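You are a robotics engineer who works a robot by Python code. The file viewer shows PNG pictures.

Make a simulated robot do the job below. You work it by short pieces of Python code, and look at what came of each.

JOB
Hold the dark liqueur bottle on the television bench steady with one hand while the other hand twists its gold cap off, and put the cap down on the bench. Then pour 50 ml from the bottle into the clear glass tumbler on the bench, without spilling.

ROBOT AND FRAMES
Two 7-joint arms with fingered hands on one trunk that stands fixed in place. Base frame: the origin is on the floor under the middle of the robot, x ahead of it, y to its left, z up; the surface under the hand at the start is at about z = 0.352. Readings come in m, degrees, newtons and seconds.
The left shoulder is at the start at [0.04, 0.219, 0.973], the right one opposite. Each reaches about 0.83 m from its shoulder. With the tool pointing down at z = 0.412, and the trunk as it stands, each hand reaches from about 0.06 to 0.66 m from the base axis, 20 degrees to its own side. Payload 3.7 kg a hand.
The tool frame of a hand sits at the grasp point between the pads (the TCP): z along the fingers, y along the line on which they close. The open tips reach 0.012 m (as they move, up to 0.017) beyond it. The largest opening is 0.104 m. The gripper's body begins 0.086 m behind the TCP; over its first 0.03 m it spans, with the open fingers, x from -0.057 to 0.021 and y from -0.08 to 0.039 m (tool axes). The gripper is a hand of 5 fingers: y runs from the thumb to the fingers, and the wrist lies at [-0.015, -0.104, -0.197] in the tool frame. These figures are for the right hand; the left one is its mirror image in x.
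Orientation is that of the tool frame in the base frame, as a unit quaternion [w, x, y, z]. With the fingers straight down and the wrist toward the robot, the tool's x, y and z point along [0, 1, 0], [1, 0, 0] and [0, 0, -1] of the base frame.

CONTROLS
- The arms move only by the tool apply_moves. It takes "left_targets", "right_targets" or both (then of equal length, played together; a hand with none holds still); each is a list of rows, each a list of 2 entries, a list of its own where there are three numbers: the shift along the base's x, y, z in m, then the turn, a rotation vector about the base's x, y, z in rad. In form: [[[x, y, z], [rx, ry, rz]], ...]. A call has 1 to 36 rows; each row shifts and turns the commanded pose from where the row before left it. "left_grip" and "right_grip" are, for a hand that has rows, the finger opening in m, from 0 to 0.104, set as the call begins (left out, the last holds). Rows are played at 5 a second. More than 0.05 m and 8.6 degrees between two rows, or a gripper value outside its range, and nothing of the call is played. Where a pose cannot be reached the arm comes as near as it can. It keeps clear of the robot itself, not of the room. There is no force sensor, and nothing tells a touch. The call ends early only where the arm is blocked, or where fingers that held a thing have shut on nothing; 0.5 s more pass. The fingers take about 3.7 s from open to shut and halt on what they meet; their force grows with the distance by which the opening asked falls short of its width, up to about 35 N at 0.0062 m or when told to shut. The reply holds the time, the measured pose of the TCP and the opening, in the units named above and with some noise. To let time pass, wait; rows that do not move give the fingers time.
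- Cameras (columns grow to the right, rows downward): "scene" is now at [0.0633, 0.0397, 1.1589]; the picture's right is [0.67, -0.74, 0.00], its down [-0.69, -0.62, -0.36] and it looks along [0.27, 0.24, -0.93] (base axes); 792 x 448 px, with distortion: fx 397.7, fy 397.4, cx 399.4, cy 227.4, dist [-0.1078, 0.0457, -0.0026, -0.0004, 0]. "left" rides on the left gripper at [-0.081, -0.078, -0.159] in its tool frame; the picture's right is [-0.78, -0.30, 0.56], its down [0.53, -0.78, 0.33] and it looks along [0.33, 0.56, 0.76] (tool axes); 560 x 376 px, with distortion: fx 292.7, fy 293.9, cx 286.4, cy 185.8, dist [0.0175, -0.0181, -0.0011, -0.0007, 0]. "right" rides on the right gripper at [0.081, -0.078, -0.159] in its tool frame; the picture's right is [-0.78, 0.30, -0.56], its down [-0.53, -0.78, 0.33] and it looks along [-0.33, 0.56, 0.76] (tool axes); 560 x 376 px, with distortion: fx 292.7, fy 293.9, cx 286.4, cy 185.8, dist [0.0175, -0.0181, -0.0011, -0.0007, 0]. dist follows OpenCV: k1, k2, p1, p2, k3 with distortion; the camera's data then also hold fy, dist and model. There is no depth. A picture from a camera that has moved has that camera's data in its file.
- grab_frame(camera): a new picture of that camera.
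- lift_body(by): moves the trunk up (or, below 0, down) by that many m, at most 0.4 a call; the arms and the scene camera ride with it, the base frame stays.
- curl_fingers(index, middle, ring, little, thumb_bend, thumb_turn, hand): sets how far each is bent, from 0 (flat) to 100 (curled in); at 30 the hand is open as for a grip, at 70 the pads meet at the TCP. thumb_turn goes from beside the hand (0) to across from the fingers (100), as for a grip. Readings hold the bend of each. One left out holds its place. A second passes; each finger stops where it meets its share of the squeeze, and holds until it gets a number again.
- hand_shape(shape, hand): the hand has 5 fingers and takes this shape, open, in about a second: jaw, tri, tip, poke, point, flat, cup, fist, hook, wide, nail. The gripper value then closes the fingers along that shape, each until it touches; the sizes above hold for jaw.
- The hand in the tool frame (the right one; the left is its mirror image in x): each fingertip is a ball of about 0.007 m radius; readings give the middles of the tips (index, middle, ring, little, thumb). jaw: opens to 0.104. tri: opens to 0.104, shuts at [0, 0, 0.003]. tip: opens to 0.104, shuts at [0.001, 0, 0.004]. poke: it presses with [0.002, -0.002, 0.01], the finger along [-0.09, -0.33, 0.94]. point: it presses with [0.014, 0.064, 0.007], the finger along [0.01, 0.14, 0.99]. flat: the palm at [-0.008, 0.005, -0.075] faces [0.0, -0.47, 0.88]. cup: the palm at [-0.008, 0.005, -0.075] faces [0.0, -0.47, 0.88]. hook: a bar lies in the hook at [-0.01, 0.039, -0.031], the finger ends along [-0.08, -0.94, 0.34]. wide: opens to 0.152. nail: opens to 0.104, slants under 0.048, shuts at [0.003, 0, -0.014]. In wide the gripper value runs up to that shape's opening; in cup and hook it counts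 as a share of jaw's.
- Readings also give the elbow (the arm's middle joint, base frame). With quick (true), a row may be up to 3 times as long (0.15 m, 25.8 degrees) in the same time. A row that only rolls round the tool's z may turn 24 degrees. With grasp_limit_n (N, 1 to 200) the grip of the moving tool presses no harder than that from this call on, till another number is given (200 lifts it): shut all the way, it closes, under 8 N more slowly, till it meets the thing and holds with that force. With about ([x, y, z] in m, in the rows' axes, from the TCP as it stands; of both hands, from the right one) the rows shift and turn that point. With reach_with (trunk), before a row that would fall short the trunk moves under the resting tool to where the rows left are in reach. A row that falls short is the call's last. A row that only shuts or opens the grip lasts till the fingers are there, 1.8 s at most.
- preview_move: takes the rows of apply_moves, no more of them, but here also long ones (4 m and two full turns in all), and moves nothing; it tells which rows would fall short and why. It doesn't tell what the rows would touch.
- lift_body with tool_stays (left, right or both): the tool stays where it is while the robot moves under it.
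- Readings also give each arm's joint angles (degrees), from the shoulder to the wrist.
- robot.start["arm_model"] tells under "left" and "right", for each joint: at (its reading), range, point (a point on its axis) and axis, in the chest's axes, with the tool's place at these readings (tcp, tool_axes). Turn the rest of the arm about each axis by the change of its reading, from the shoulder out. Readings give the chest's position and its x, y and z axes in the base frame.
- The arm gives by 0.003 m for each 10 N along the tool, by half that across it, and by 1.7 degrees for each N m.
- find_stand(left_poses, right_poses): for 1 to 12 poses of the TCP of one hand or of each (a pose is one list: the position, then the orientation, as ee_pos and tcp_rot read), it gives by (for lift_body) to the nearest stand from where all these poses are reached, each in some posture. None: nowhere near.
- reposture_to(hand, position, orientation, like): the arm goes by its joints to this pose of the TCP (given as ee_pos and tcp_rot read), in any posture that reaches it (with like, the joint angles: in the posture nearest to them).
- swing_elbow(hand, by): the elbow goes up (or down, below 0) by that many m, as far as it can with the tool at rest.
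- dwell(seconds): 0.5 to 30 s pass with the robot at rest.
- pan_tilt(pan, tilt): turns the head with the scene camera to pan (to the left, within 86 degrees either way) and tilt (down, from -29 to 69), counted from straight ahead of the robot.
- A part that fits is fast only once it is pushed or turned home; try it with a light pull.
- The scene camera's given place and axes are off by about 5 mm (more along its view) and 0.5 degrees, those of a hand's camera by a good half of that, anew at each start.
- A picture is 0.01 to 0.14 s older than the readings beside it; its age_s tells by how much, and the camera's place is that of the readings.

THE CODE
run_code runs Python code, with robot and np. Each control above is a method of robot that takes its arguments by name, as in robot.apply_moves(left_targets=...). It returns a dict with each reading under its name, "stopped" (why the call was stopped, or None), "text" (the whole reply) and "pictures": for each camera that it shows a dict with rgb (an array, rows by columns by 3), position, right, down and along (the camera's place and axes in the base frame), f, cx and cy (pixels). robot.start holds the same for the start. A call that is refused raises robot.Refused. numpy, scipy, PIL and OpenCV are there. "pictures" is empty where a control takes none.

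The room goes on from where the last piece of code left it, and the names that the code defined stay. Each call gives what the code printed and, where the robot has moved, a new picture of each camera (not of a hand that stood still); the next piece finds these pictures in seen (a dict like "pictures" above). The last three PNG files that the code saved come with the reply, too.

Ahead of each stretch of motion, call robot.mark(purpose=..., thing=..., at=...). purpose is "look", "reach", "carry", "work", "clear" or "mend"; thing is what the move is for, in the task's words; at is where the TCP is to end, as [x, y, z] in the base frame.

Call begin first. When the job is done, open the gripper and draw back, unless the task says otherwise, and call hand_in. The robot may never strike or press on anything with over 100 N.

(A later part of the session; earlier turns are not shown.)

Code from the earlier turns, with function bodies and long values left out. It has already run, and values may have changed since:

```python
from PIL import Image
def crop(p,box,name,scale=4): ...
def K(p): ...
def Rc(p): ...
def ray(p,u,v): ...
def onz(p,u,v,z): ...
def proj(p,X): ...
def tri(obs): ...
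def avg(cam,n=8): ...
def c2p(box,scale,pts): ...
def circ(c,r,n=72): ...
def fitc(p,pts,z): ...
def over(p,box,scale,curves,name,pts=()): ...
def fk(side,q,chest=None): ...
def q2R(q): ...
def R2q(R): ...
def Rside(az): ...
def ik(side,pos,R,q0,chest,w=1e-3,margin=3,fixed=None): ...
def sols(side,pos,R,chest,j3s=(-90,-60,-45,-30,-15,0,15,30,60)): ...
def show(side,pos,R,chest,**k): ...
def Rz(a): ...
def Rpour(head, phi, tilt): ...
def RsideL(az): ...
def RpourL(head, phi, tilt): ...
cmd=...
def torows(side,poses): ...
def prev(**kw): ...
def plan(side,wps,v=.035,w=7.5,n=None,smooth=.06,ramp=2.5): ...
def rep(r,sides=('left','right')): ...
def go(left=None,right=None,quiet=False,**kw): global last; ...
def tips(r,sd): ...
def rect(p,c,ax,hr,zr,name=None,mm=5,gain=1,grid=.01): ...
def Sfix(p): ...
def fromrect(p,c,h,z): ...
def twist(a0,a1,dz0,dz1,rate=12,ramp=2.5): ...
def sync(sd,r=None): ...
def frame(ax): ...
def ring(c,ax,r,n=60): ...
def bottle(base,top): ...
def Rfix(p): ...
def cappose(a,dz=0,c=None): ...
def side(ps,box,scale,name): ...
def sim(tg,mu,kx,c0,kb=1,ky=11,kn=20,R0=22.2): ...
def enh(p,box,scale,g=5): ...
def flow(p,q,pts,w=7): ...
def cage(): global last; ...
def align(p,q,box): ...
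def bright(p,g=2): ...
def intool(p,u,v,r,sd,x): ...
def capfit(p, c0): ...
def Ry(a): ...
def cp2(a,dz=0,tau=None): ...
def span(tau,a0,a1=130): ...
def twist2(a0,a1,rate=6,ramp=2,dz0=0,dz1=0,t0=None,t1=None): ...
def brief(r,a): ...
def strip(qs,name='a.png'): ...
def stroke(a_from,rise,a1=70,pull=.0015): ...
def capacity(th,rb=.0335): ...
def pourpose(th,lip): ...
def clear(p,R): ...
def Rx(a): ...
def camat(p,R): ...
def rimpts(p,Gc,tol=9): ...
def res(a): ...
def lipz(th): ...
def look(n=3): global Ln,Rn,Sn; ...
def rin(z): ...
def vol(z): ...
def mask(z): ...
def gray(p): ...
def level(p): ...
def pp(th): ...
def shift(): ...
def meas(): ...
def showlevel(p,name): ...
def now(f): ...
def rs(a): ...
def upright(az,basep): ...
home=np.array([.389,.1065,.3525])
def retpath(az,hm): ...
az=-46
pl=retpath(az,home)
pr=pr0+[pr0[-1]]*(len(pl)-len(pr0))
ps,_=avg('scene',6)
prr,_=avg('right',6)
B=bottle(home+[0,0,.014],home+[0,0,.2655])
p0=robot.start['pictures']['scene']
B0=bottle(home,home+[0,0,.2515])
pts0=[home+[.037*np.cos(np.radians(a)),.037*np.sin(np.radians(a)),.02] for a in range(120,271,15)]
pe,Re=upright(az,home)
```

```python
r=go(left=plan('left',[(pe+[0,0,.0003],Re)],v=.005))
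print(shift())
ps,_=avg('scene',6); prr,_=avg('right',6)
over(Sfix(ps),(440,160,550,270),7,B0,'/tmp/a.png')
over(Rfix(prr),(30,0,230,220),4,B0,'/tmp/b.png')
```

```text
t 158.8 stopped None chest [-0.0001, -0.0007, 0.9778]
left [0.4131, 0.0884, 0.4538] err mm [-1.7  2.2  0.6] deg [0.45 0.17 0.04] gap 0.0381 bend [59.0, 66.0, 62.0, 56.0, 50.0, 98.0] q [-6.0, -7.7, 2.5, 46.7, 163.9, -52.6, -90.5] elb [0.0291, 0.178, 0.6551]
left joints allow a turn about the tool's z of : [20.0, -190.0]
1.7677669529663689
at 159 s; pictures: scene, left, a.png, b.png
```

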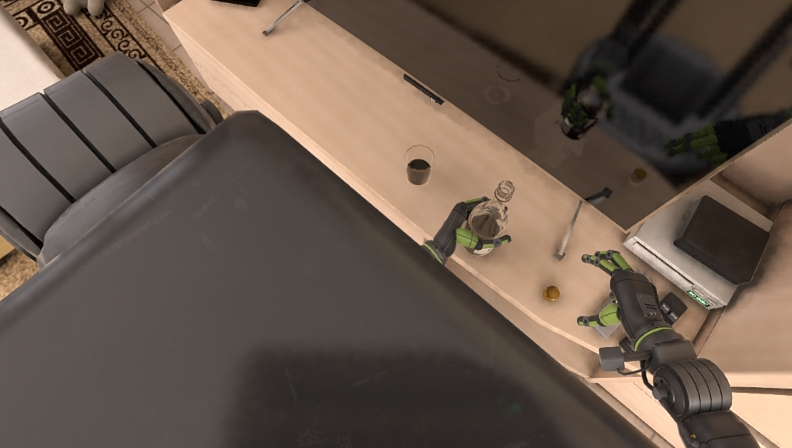

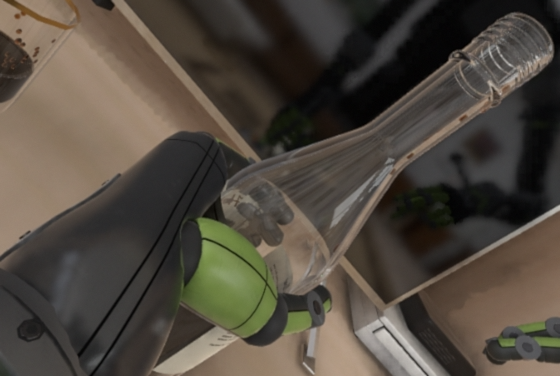

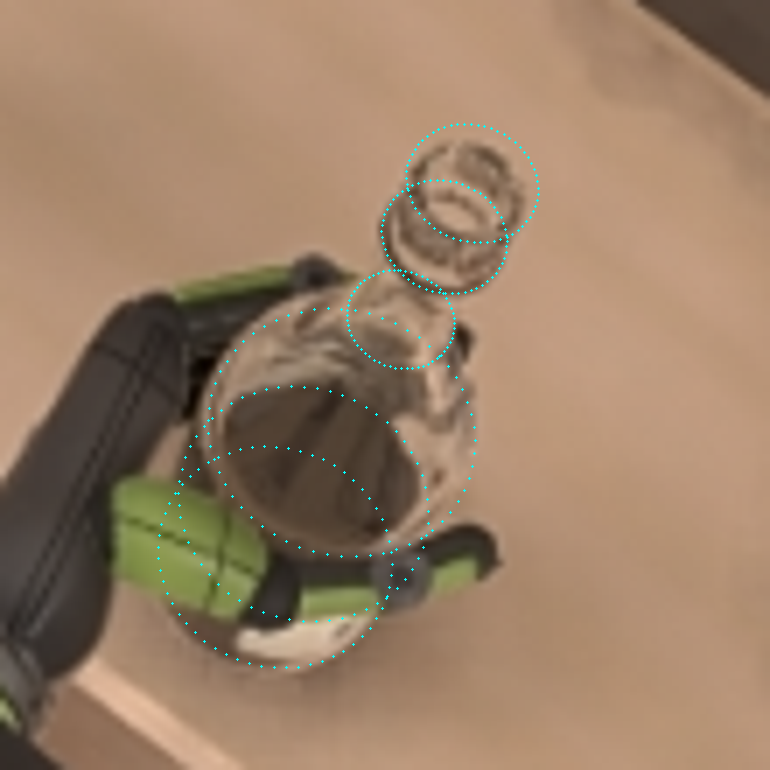

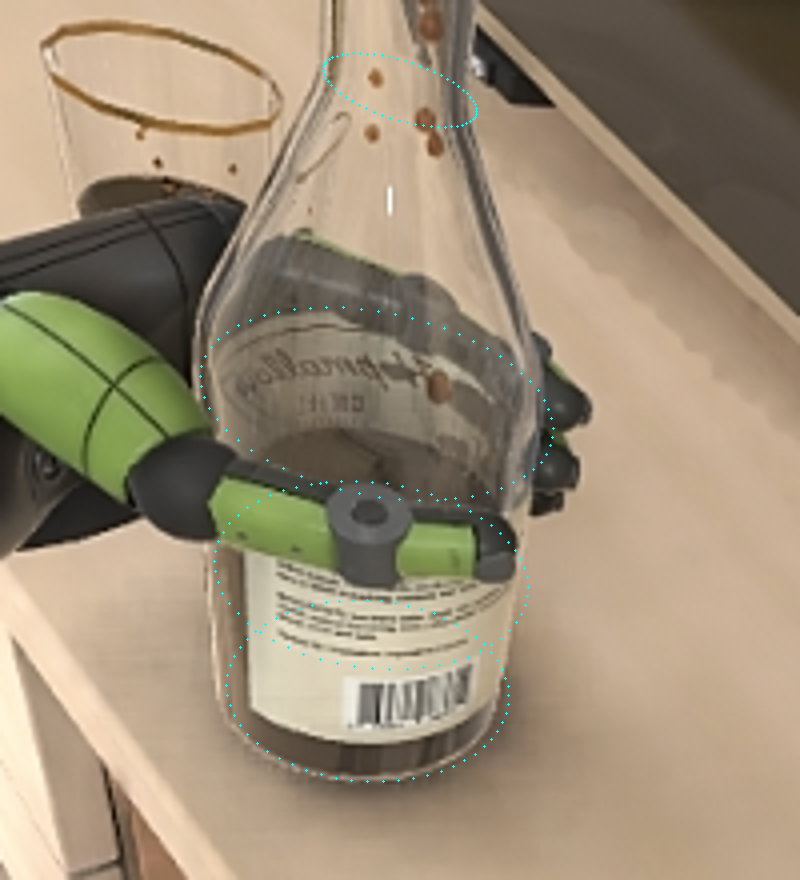

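```python
robot.mark(purpose='clear',thing='dark liqueur bottle',at=[.28,.25,.56])
r=go(left=[(pe+[0,0,.0003],Re)]*2,left_grip=.104)
prr,_=avg('right',4)
over(Rfix(prr),(30,0,230,220),4,B0,'/tmp/b.png')
pb=plan('left',[(pe-Re[:,2]*.10+[0,0,.015],Re),([.28,.25,.56],Re)],v=.022)
print([np.round(p,3).tolist() for p,_ in pb])
prev(left=pb)
print(r['text'][:1500])
```

```text
t 161.3 stopped None chest [-0.0011, -0.0014, 0.977]
left [0.413, 0.088, 0.4536] err mm [-1.8  1.8  0.4] deg [ 0.53 -0.05  0.18] gap 0.0969 bend [32.0, 30.0, 30.0, 30.0, 13.0, 96.0] q [-5.8, -7.8, 2.7, 46.3, 164.0, -52.9, -90.7] elb [0.0313, 0.1784, 0.66]
left joints allow a turn about the tool's z of : [20.0, -190.0]
[[0.412, 0.089, 0.454], [0.403, 0.098, 0.455], [0.388, 0.114, 0.458], [0.374, 0.129, 0.461], [0.359, 0.144, 0.464], [0.346, 0.159, 0.47], [0.335, 0.172, 0.481], [0.326, 0.186, 0.495], [0.316, 0.199, 0.508], [0.307, 0.213, 0.522], [0.297, 0.226, 0.535], [0.288, 0.239, 0.549], [0.282, 0.247, 0.557], [0.28, 0.25, 0.56]]
every row is in reach
t: 161.3
left_ee_pos: [0.413, 0.088, 0.4536]
left_tcp_rot: [0.666, 0.302, 0.635, -0.248]
left_finger_gap: 0.0969
left_shape: jaw
left_bend: [32.0, 30.0, 30.0, 30.0, 13.0, 96.0]
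left_fingertips: [[-0.0051, 0.0582, 0.0032], [0.012, 0.0593, 0.0048], [0.028, 0.0593, -0.001], [0.0432, 0.0574, -0.0191], [-0.0001, -0.0594, 0.0015]]
left_joint angles: [-5.8, -7.8, 2.7, 46.3, 164.0, -52.9, -90.7]
left_elbow: [0.0313, 0.1784, 0.66]
right_ee_pos: [0.3851, -0.1017, 0.5008]
right_tcp_rot: [-0.053, 0.465, 0.866, 0.177]
right_finger_gap: 0.0894
right_shape: tri
right_bend: [35.0, 36.0, 95.0, 96.0, 36.0, 98.0]
right_fingertips: [[0.0088, 0.0521, 0.004], [-0.0086, 0.0515, 0.0034], [-0.0248, -0.0066, -0.0551], [-0.0354, -0.008, -0.0621], [-0.0005, -0.0532, 0.003]]
right_joint angles: [11.8, 45.3, -53.8, 102.9, -145.9, 20.2, -158.4]
right_elbow: [0.0968, -0.4301, 0.7467]
left joints allow a turn about the tool's z of: [20.0, -190.0]
trunk travel left (down, up): [-0.21, 0.261]
chest position: [-0.0011, -0.0014, 0.977]
chest axes: [[1.0, 0.0, 0.0008], [0.0, 1.0, 0.001], [-0.0008, -0.001, 1.0]]
head pan, tilt: [41.9, 68.8]
at 162 s; pictures: scene, left, b.png
```

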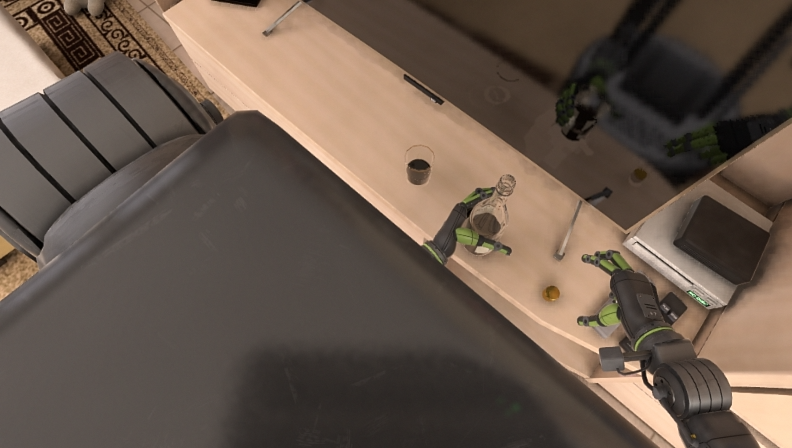

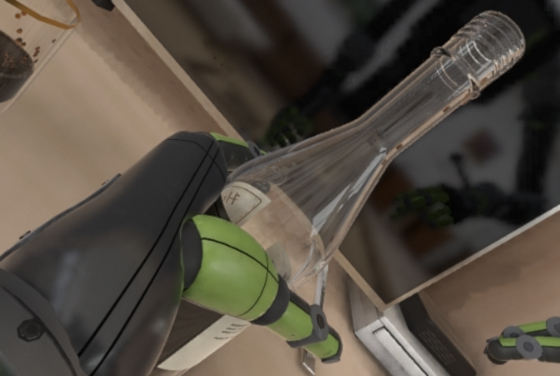

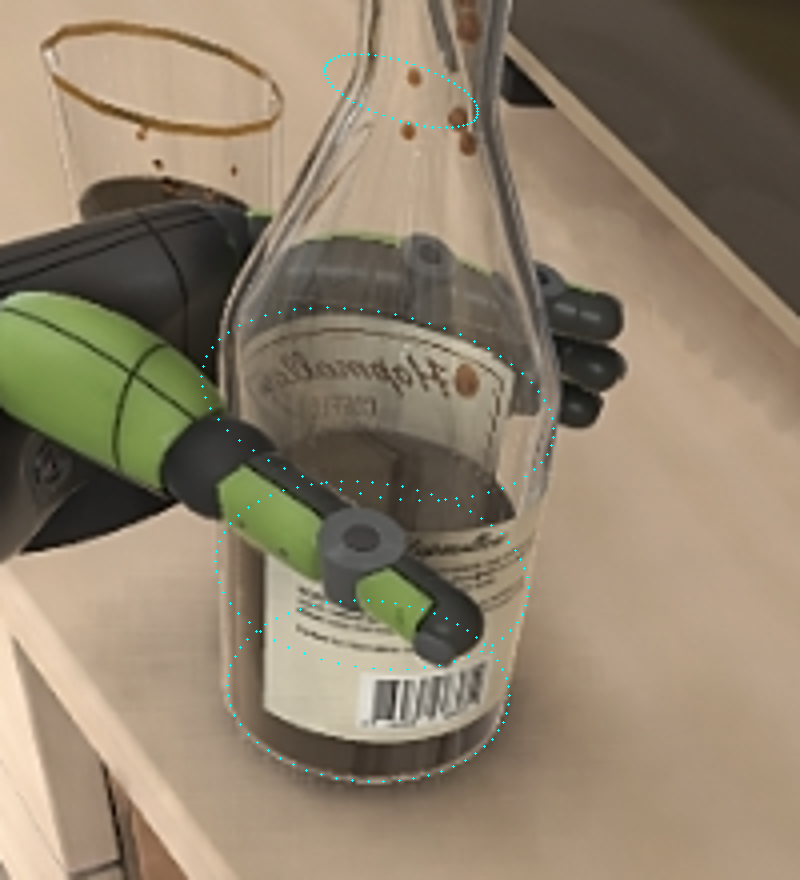

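```python
ps,rr=avg('scene',6); prr,_=avg('right',6); pll,_=avg('left',4)
print(rr['left_bend'],rr['left_finger_gap'],rr['t'])
over(Sfix(ps),(440,160,550,270),7,B0,'/tmp/a.png')
over(Rfix(prr),(30,0,230,220),4,B0,'/tmp/b.png')
over(Sfix(p0),(440,160,550,270),7,B0,'/tmp/c.png')
```

```text
Traceback (most recent call last):
  File "code74", line 2, in <module>
    print(rr['left_bend'],rr['left_finger_gap'],rr['t'])
          ~~^^^^^^^^^^^^^
KeyError: 'left_bend'
at 163 s; pictures: none, as the robot has not moved
```

```python
print(rr['text'][:600])
ps,rr=avg('scene',6); prr,_=avg('right',6); pll,_=avg('left',4)
over(Sfix(ps),(440,160,550,270),7,B0,'/tmp/a.png')
over(Rfix(prr),(30,0,230,220),4,B0,'/tmp/b.png')
over(Sfix(p0),(440,160,550,270),7,B0,'/tmp/c.png')
```

```text
taken
at 163 s; pictures: a.png, b.png, c.png
```

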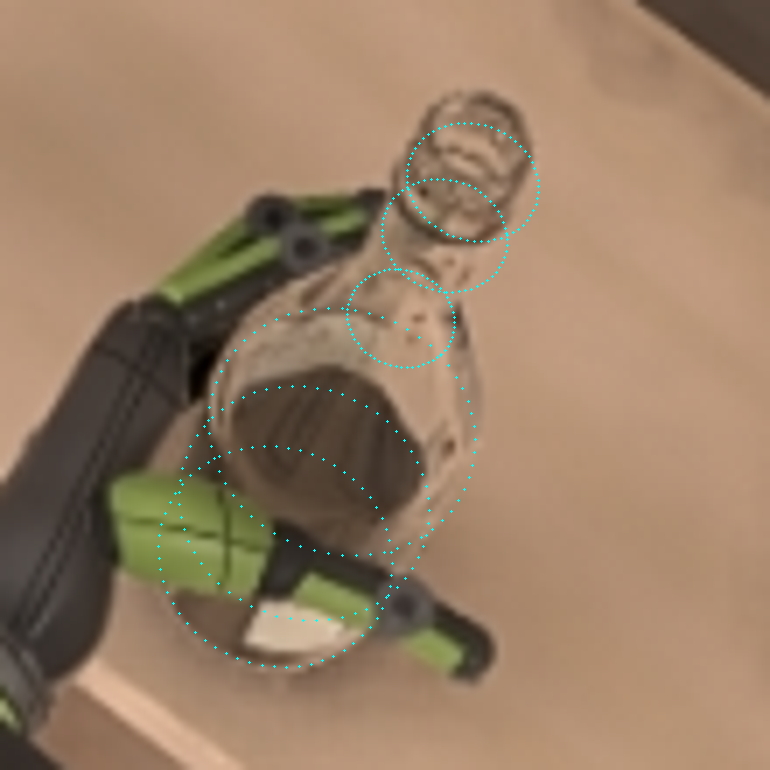

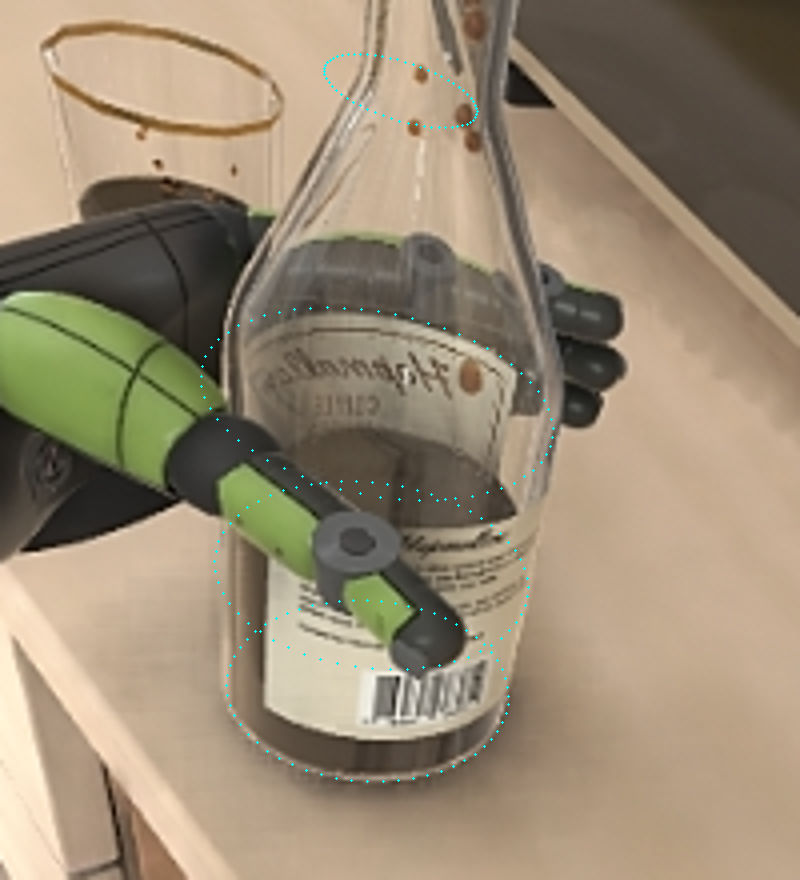

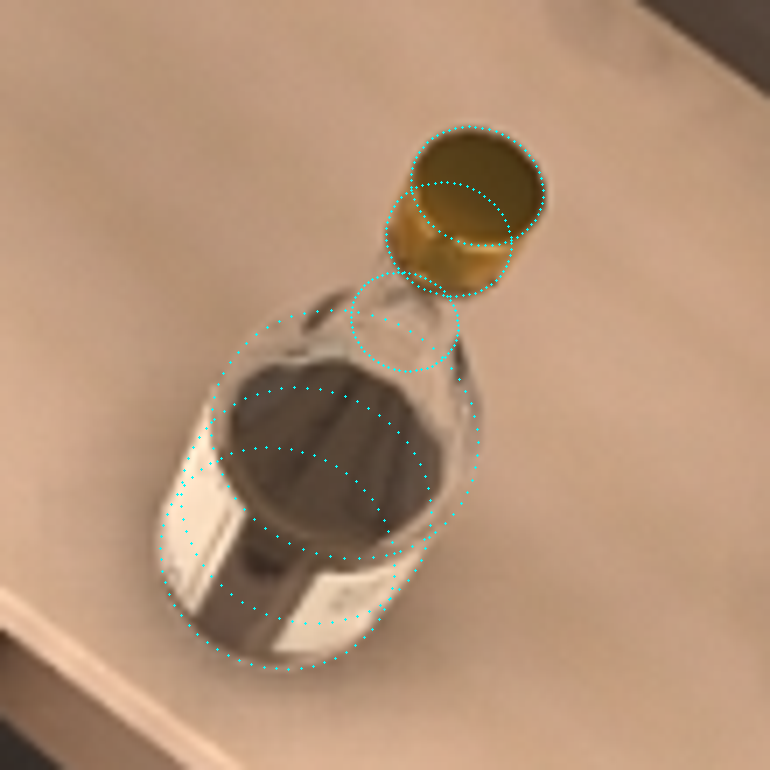

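```python
yh=Re[:,1]*[1,1,0]; zh=Re[:,2]*[1,1,0]
p1=cmd['left'][0].copy()
rows=[(p1-yh*a/1000-zh*b/1000,Re) for a,b in [(.8,.8),(2,2.2),(3.3,4.2),(4.5,7),(5.5,11),(6,17),(6,24),(6,30)]]
r=go(left=rows)
ps,rr=avg('scene',4); prr,_=avg('right',4)
over(Sfix(ps),(440,160,550,270),7,B0,'/tmp/a.png')
over(Rfix(prr),(30,0,230,220),4,B0,'/tmp/b.png')
```

```text
t 165.2 stopped None chest [-0.0011, -0.0012, 0.977]
left [0.3876, 0.1037, 0.4526] err mm [-2.1  0.  -0.6] deg [ 0.54 -0.04  0.04] gap 0.0979 bend [32.0, 30.0, 30.0, 30.0, 16.0, 97.0] q [-9.9, -6.2, 3.1, 49.9, 163.2, -53.9, -88.5] elb [0.0068, 0.1836, 0.6601]
left joints allow a turn about the tool's z of : [20.0, -190.0]
at 165 s; pictures: scene, left, a.png, b.png
```

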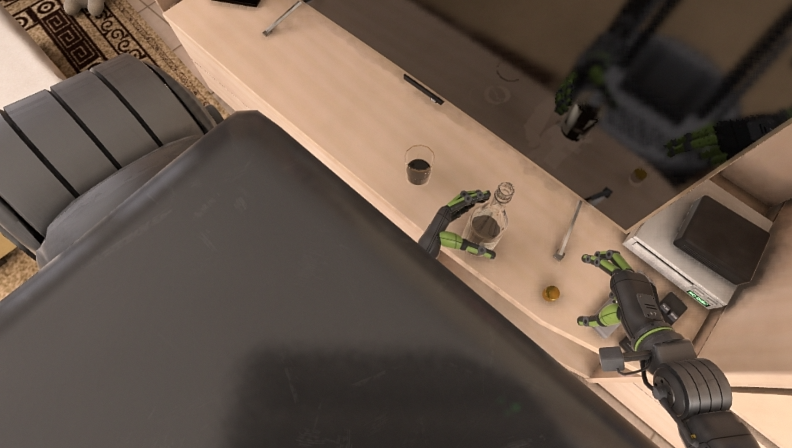

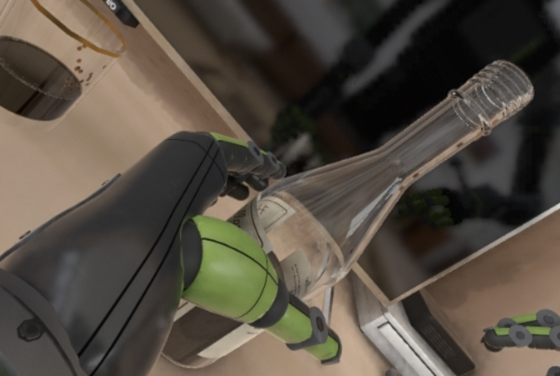

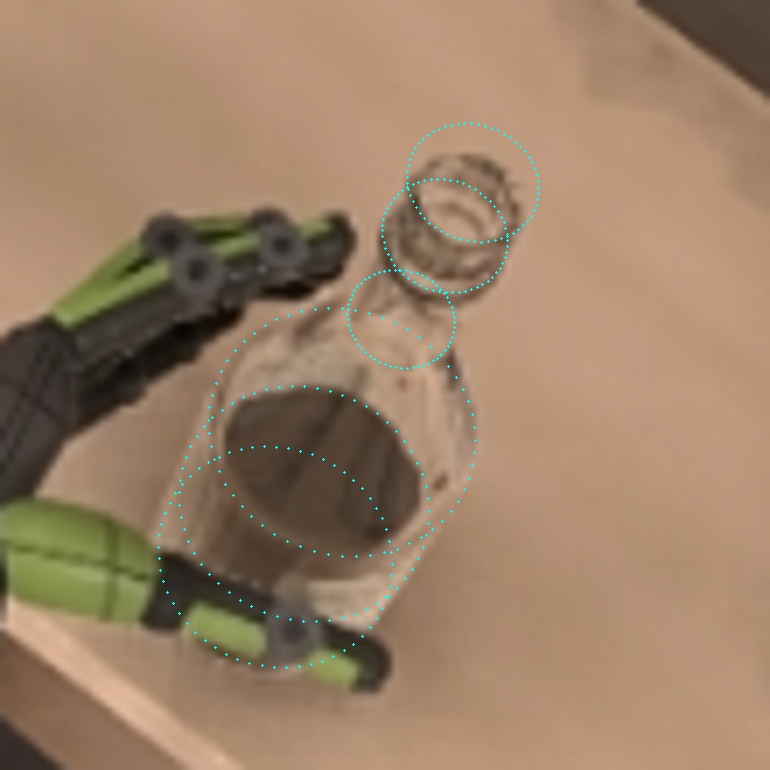

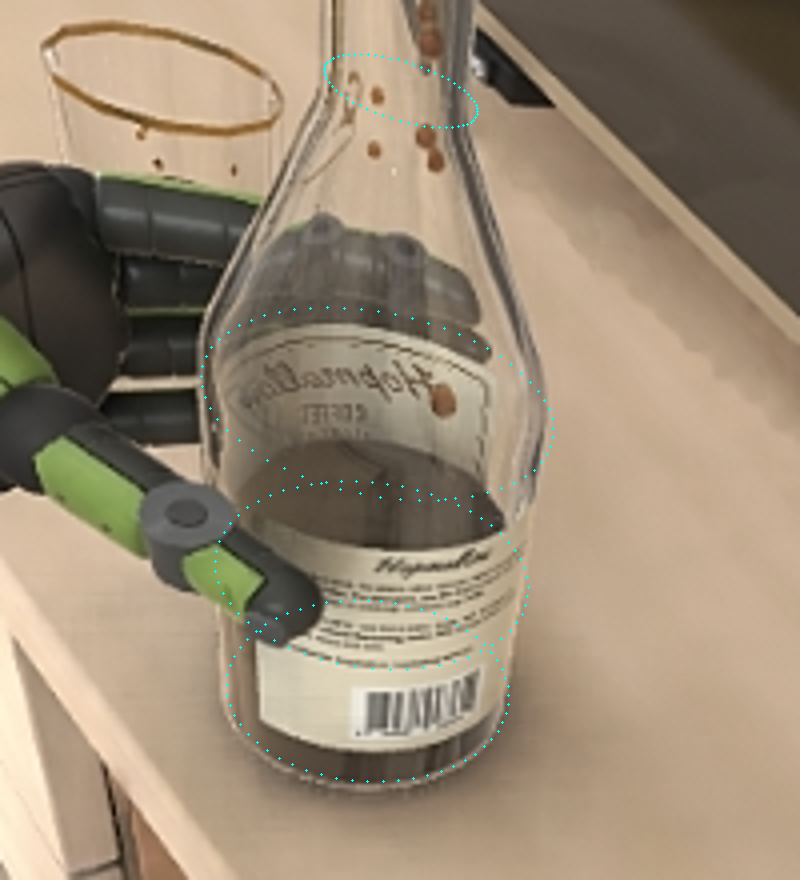

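```python
pb=plan('left',[(pe-zh*.10-yh*.006+[0,0,.015],Re),([.28,.25,.56],Re)],v=.022)
t=robot.preview_move(left_targets=torows('left',pb))['text']; print(t[:200])
if 'every row is in reach' in t:
    r=go(left=pb)
    ps,rr=avg('scene',6); prr,_=avg('right',6); pll,_=avg('left',6)
    crop(ps,(340,90,620,330),'/tmp/a.png',4)
    crop(prr,(0,0,300,330),'/tmp/b.png',3)
    crop(pll,(0,0,560,376),'/tmp/c.png',2)
```

```text
every row is in reach
left fingertips at the last pose, as now bent (base frame): [[0.322, 0.288, 0.571], [0.325, 0.289, 0.554], [0.324, 0.294, 0.537], [0.31, 0.306, 0.521], [0.237, 0.208, 0.553]]
t 168.1 stopped None chest [-0.0019, -0.0005, 0.9784]
left [0.2787, 0.2509, 0.5592] err mm [-1.3  0.9 -0.8] deg [ 0.54 -0.04  0.04] gap 0.0979 bend [32.0, 30.0, 30.0, 30.0, 16.0, 97.0] q [-38.8, 2.8, 15.9, 90.6, 154.3, -47.5, -61.8] elb [-0.1442, 0.2401, 0.7151]
left joints allow a turn about the tool's z of : [130.0, -230.0]
at 168 s; pictures: scene, left, a.png, b.png, c.png
```

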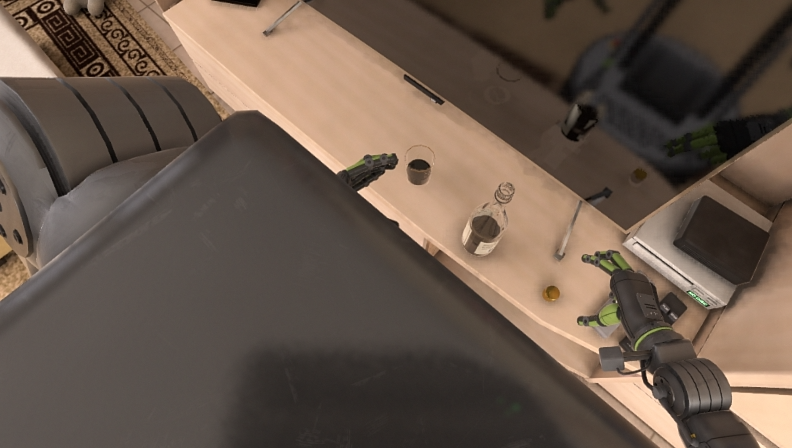

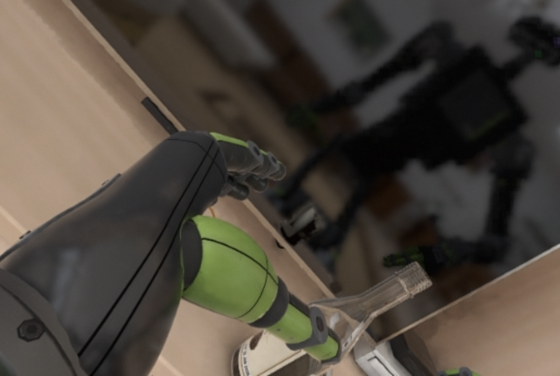

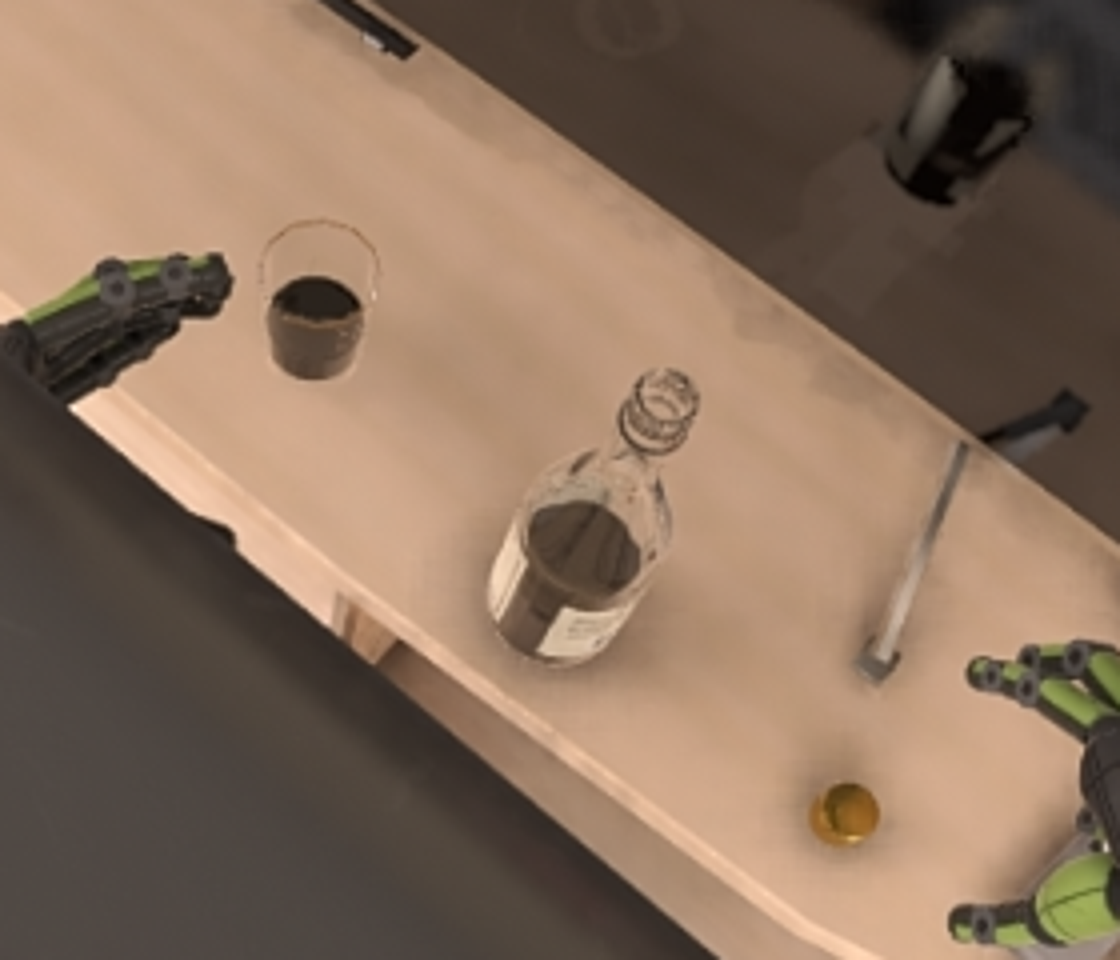

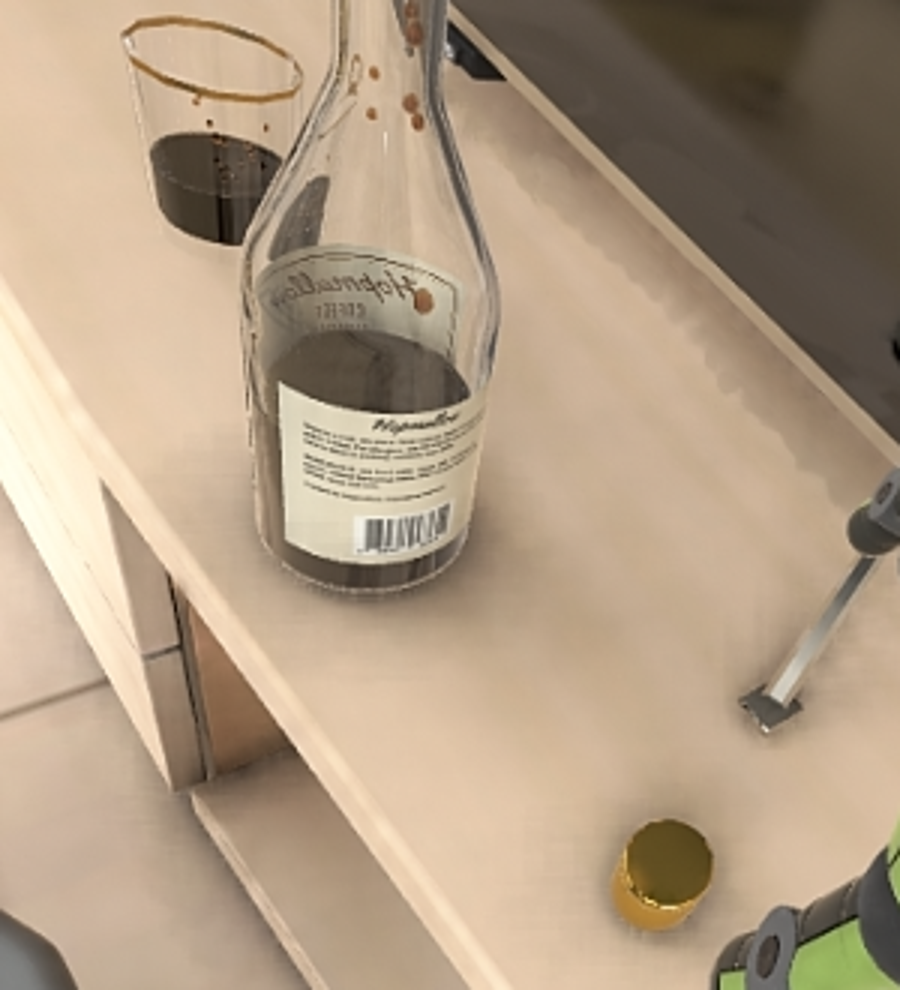

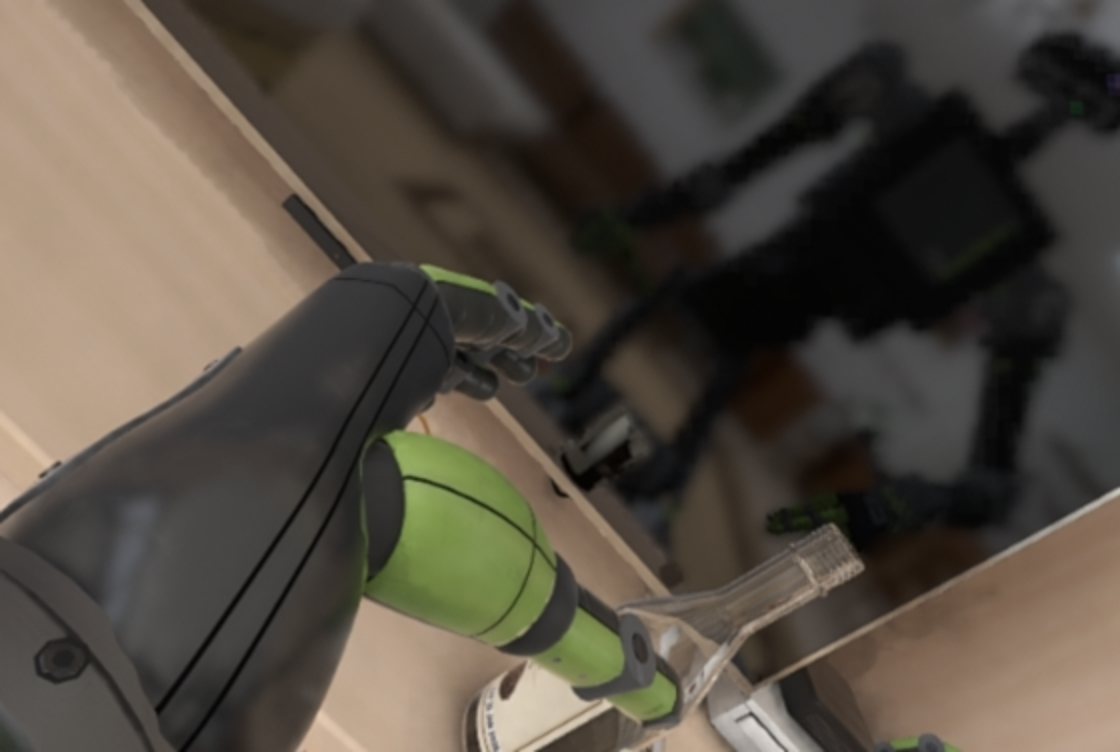

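```python
Image.fromarray(np.vstack([p0['rgb'][0:400,150:792],ps['rgb'][0:400,150:792]])).resize((963,1200),Image.BICUBIC).save('/tmp/a.png')
Image.fromarray(prr['rgb']).save('/tmp/b.png')
```

```text
at 168 s; pictures: a.png, b.png
```

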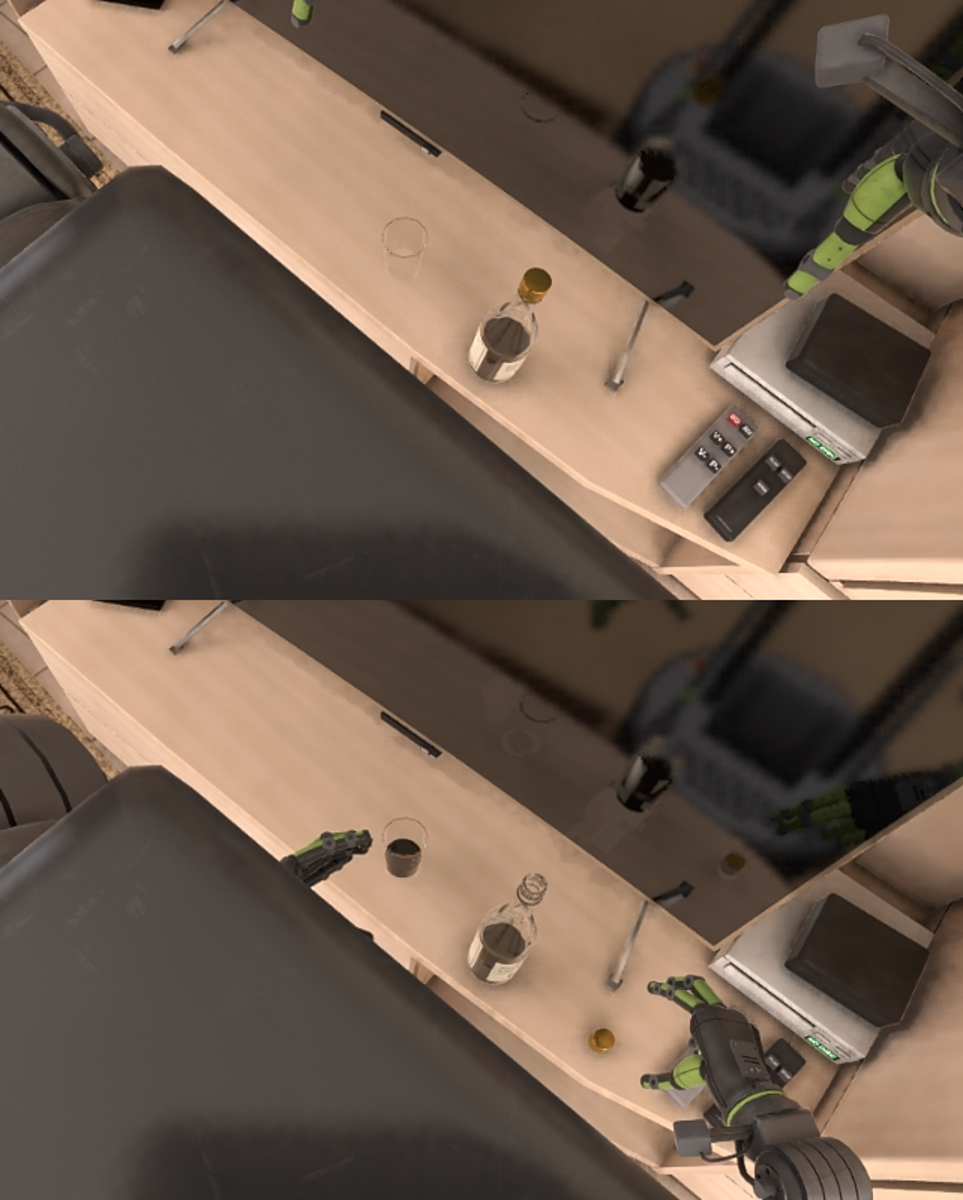

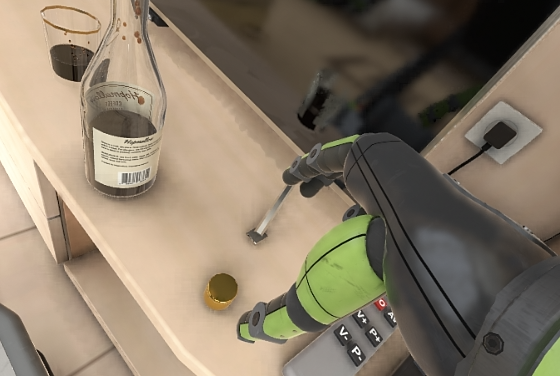

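Request:
hand_in()

```text
Handed in.
```

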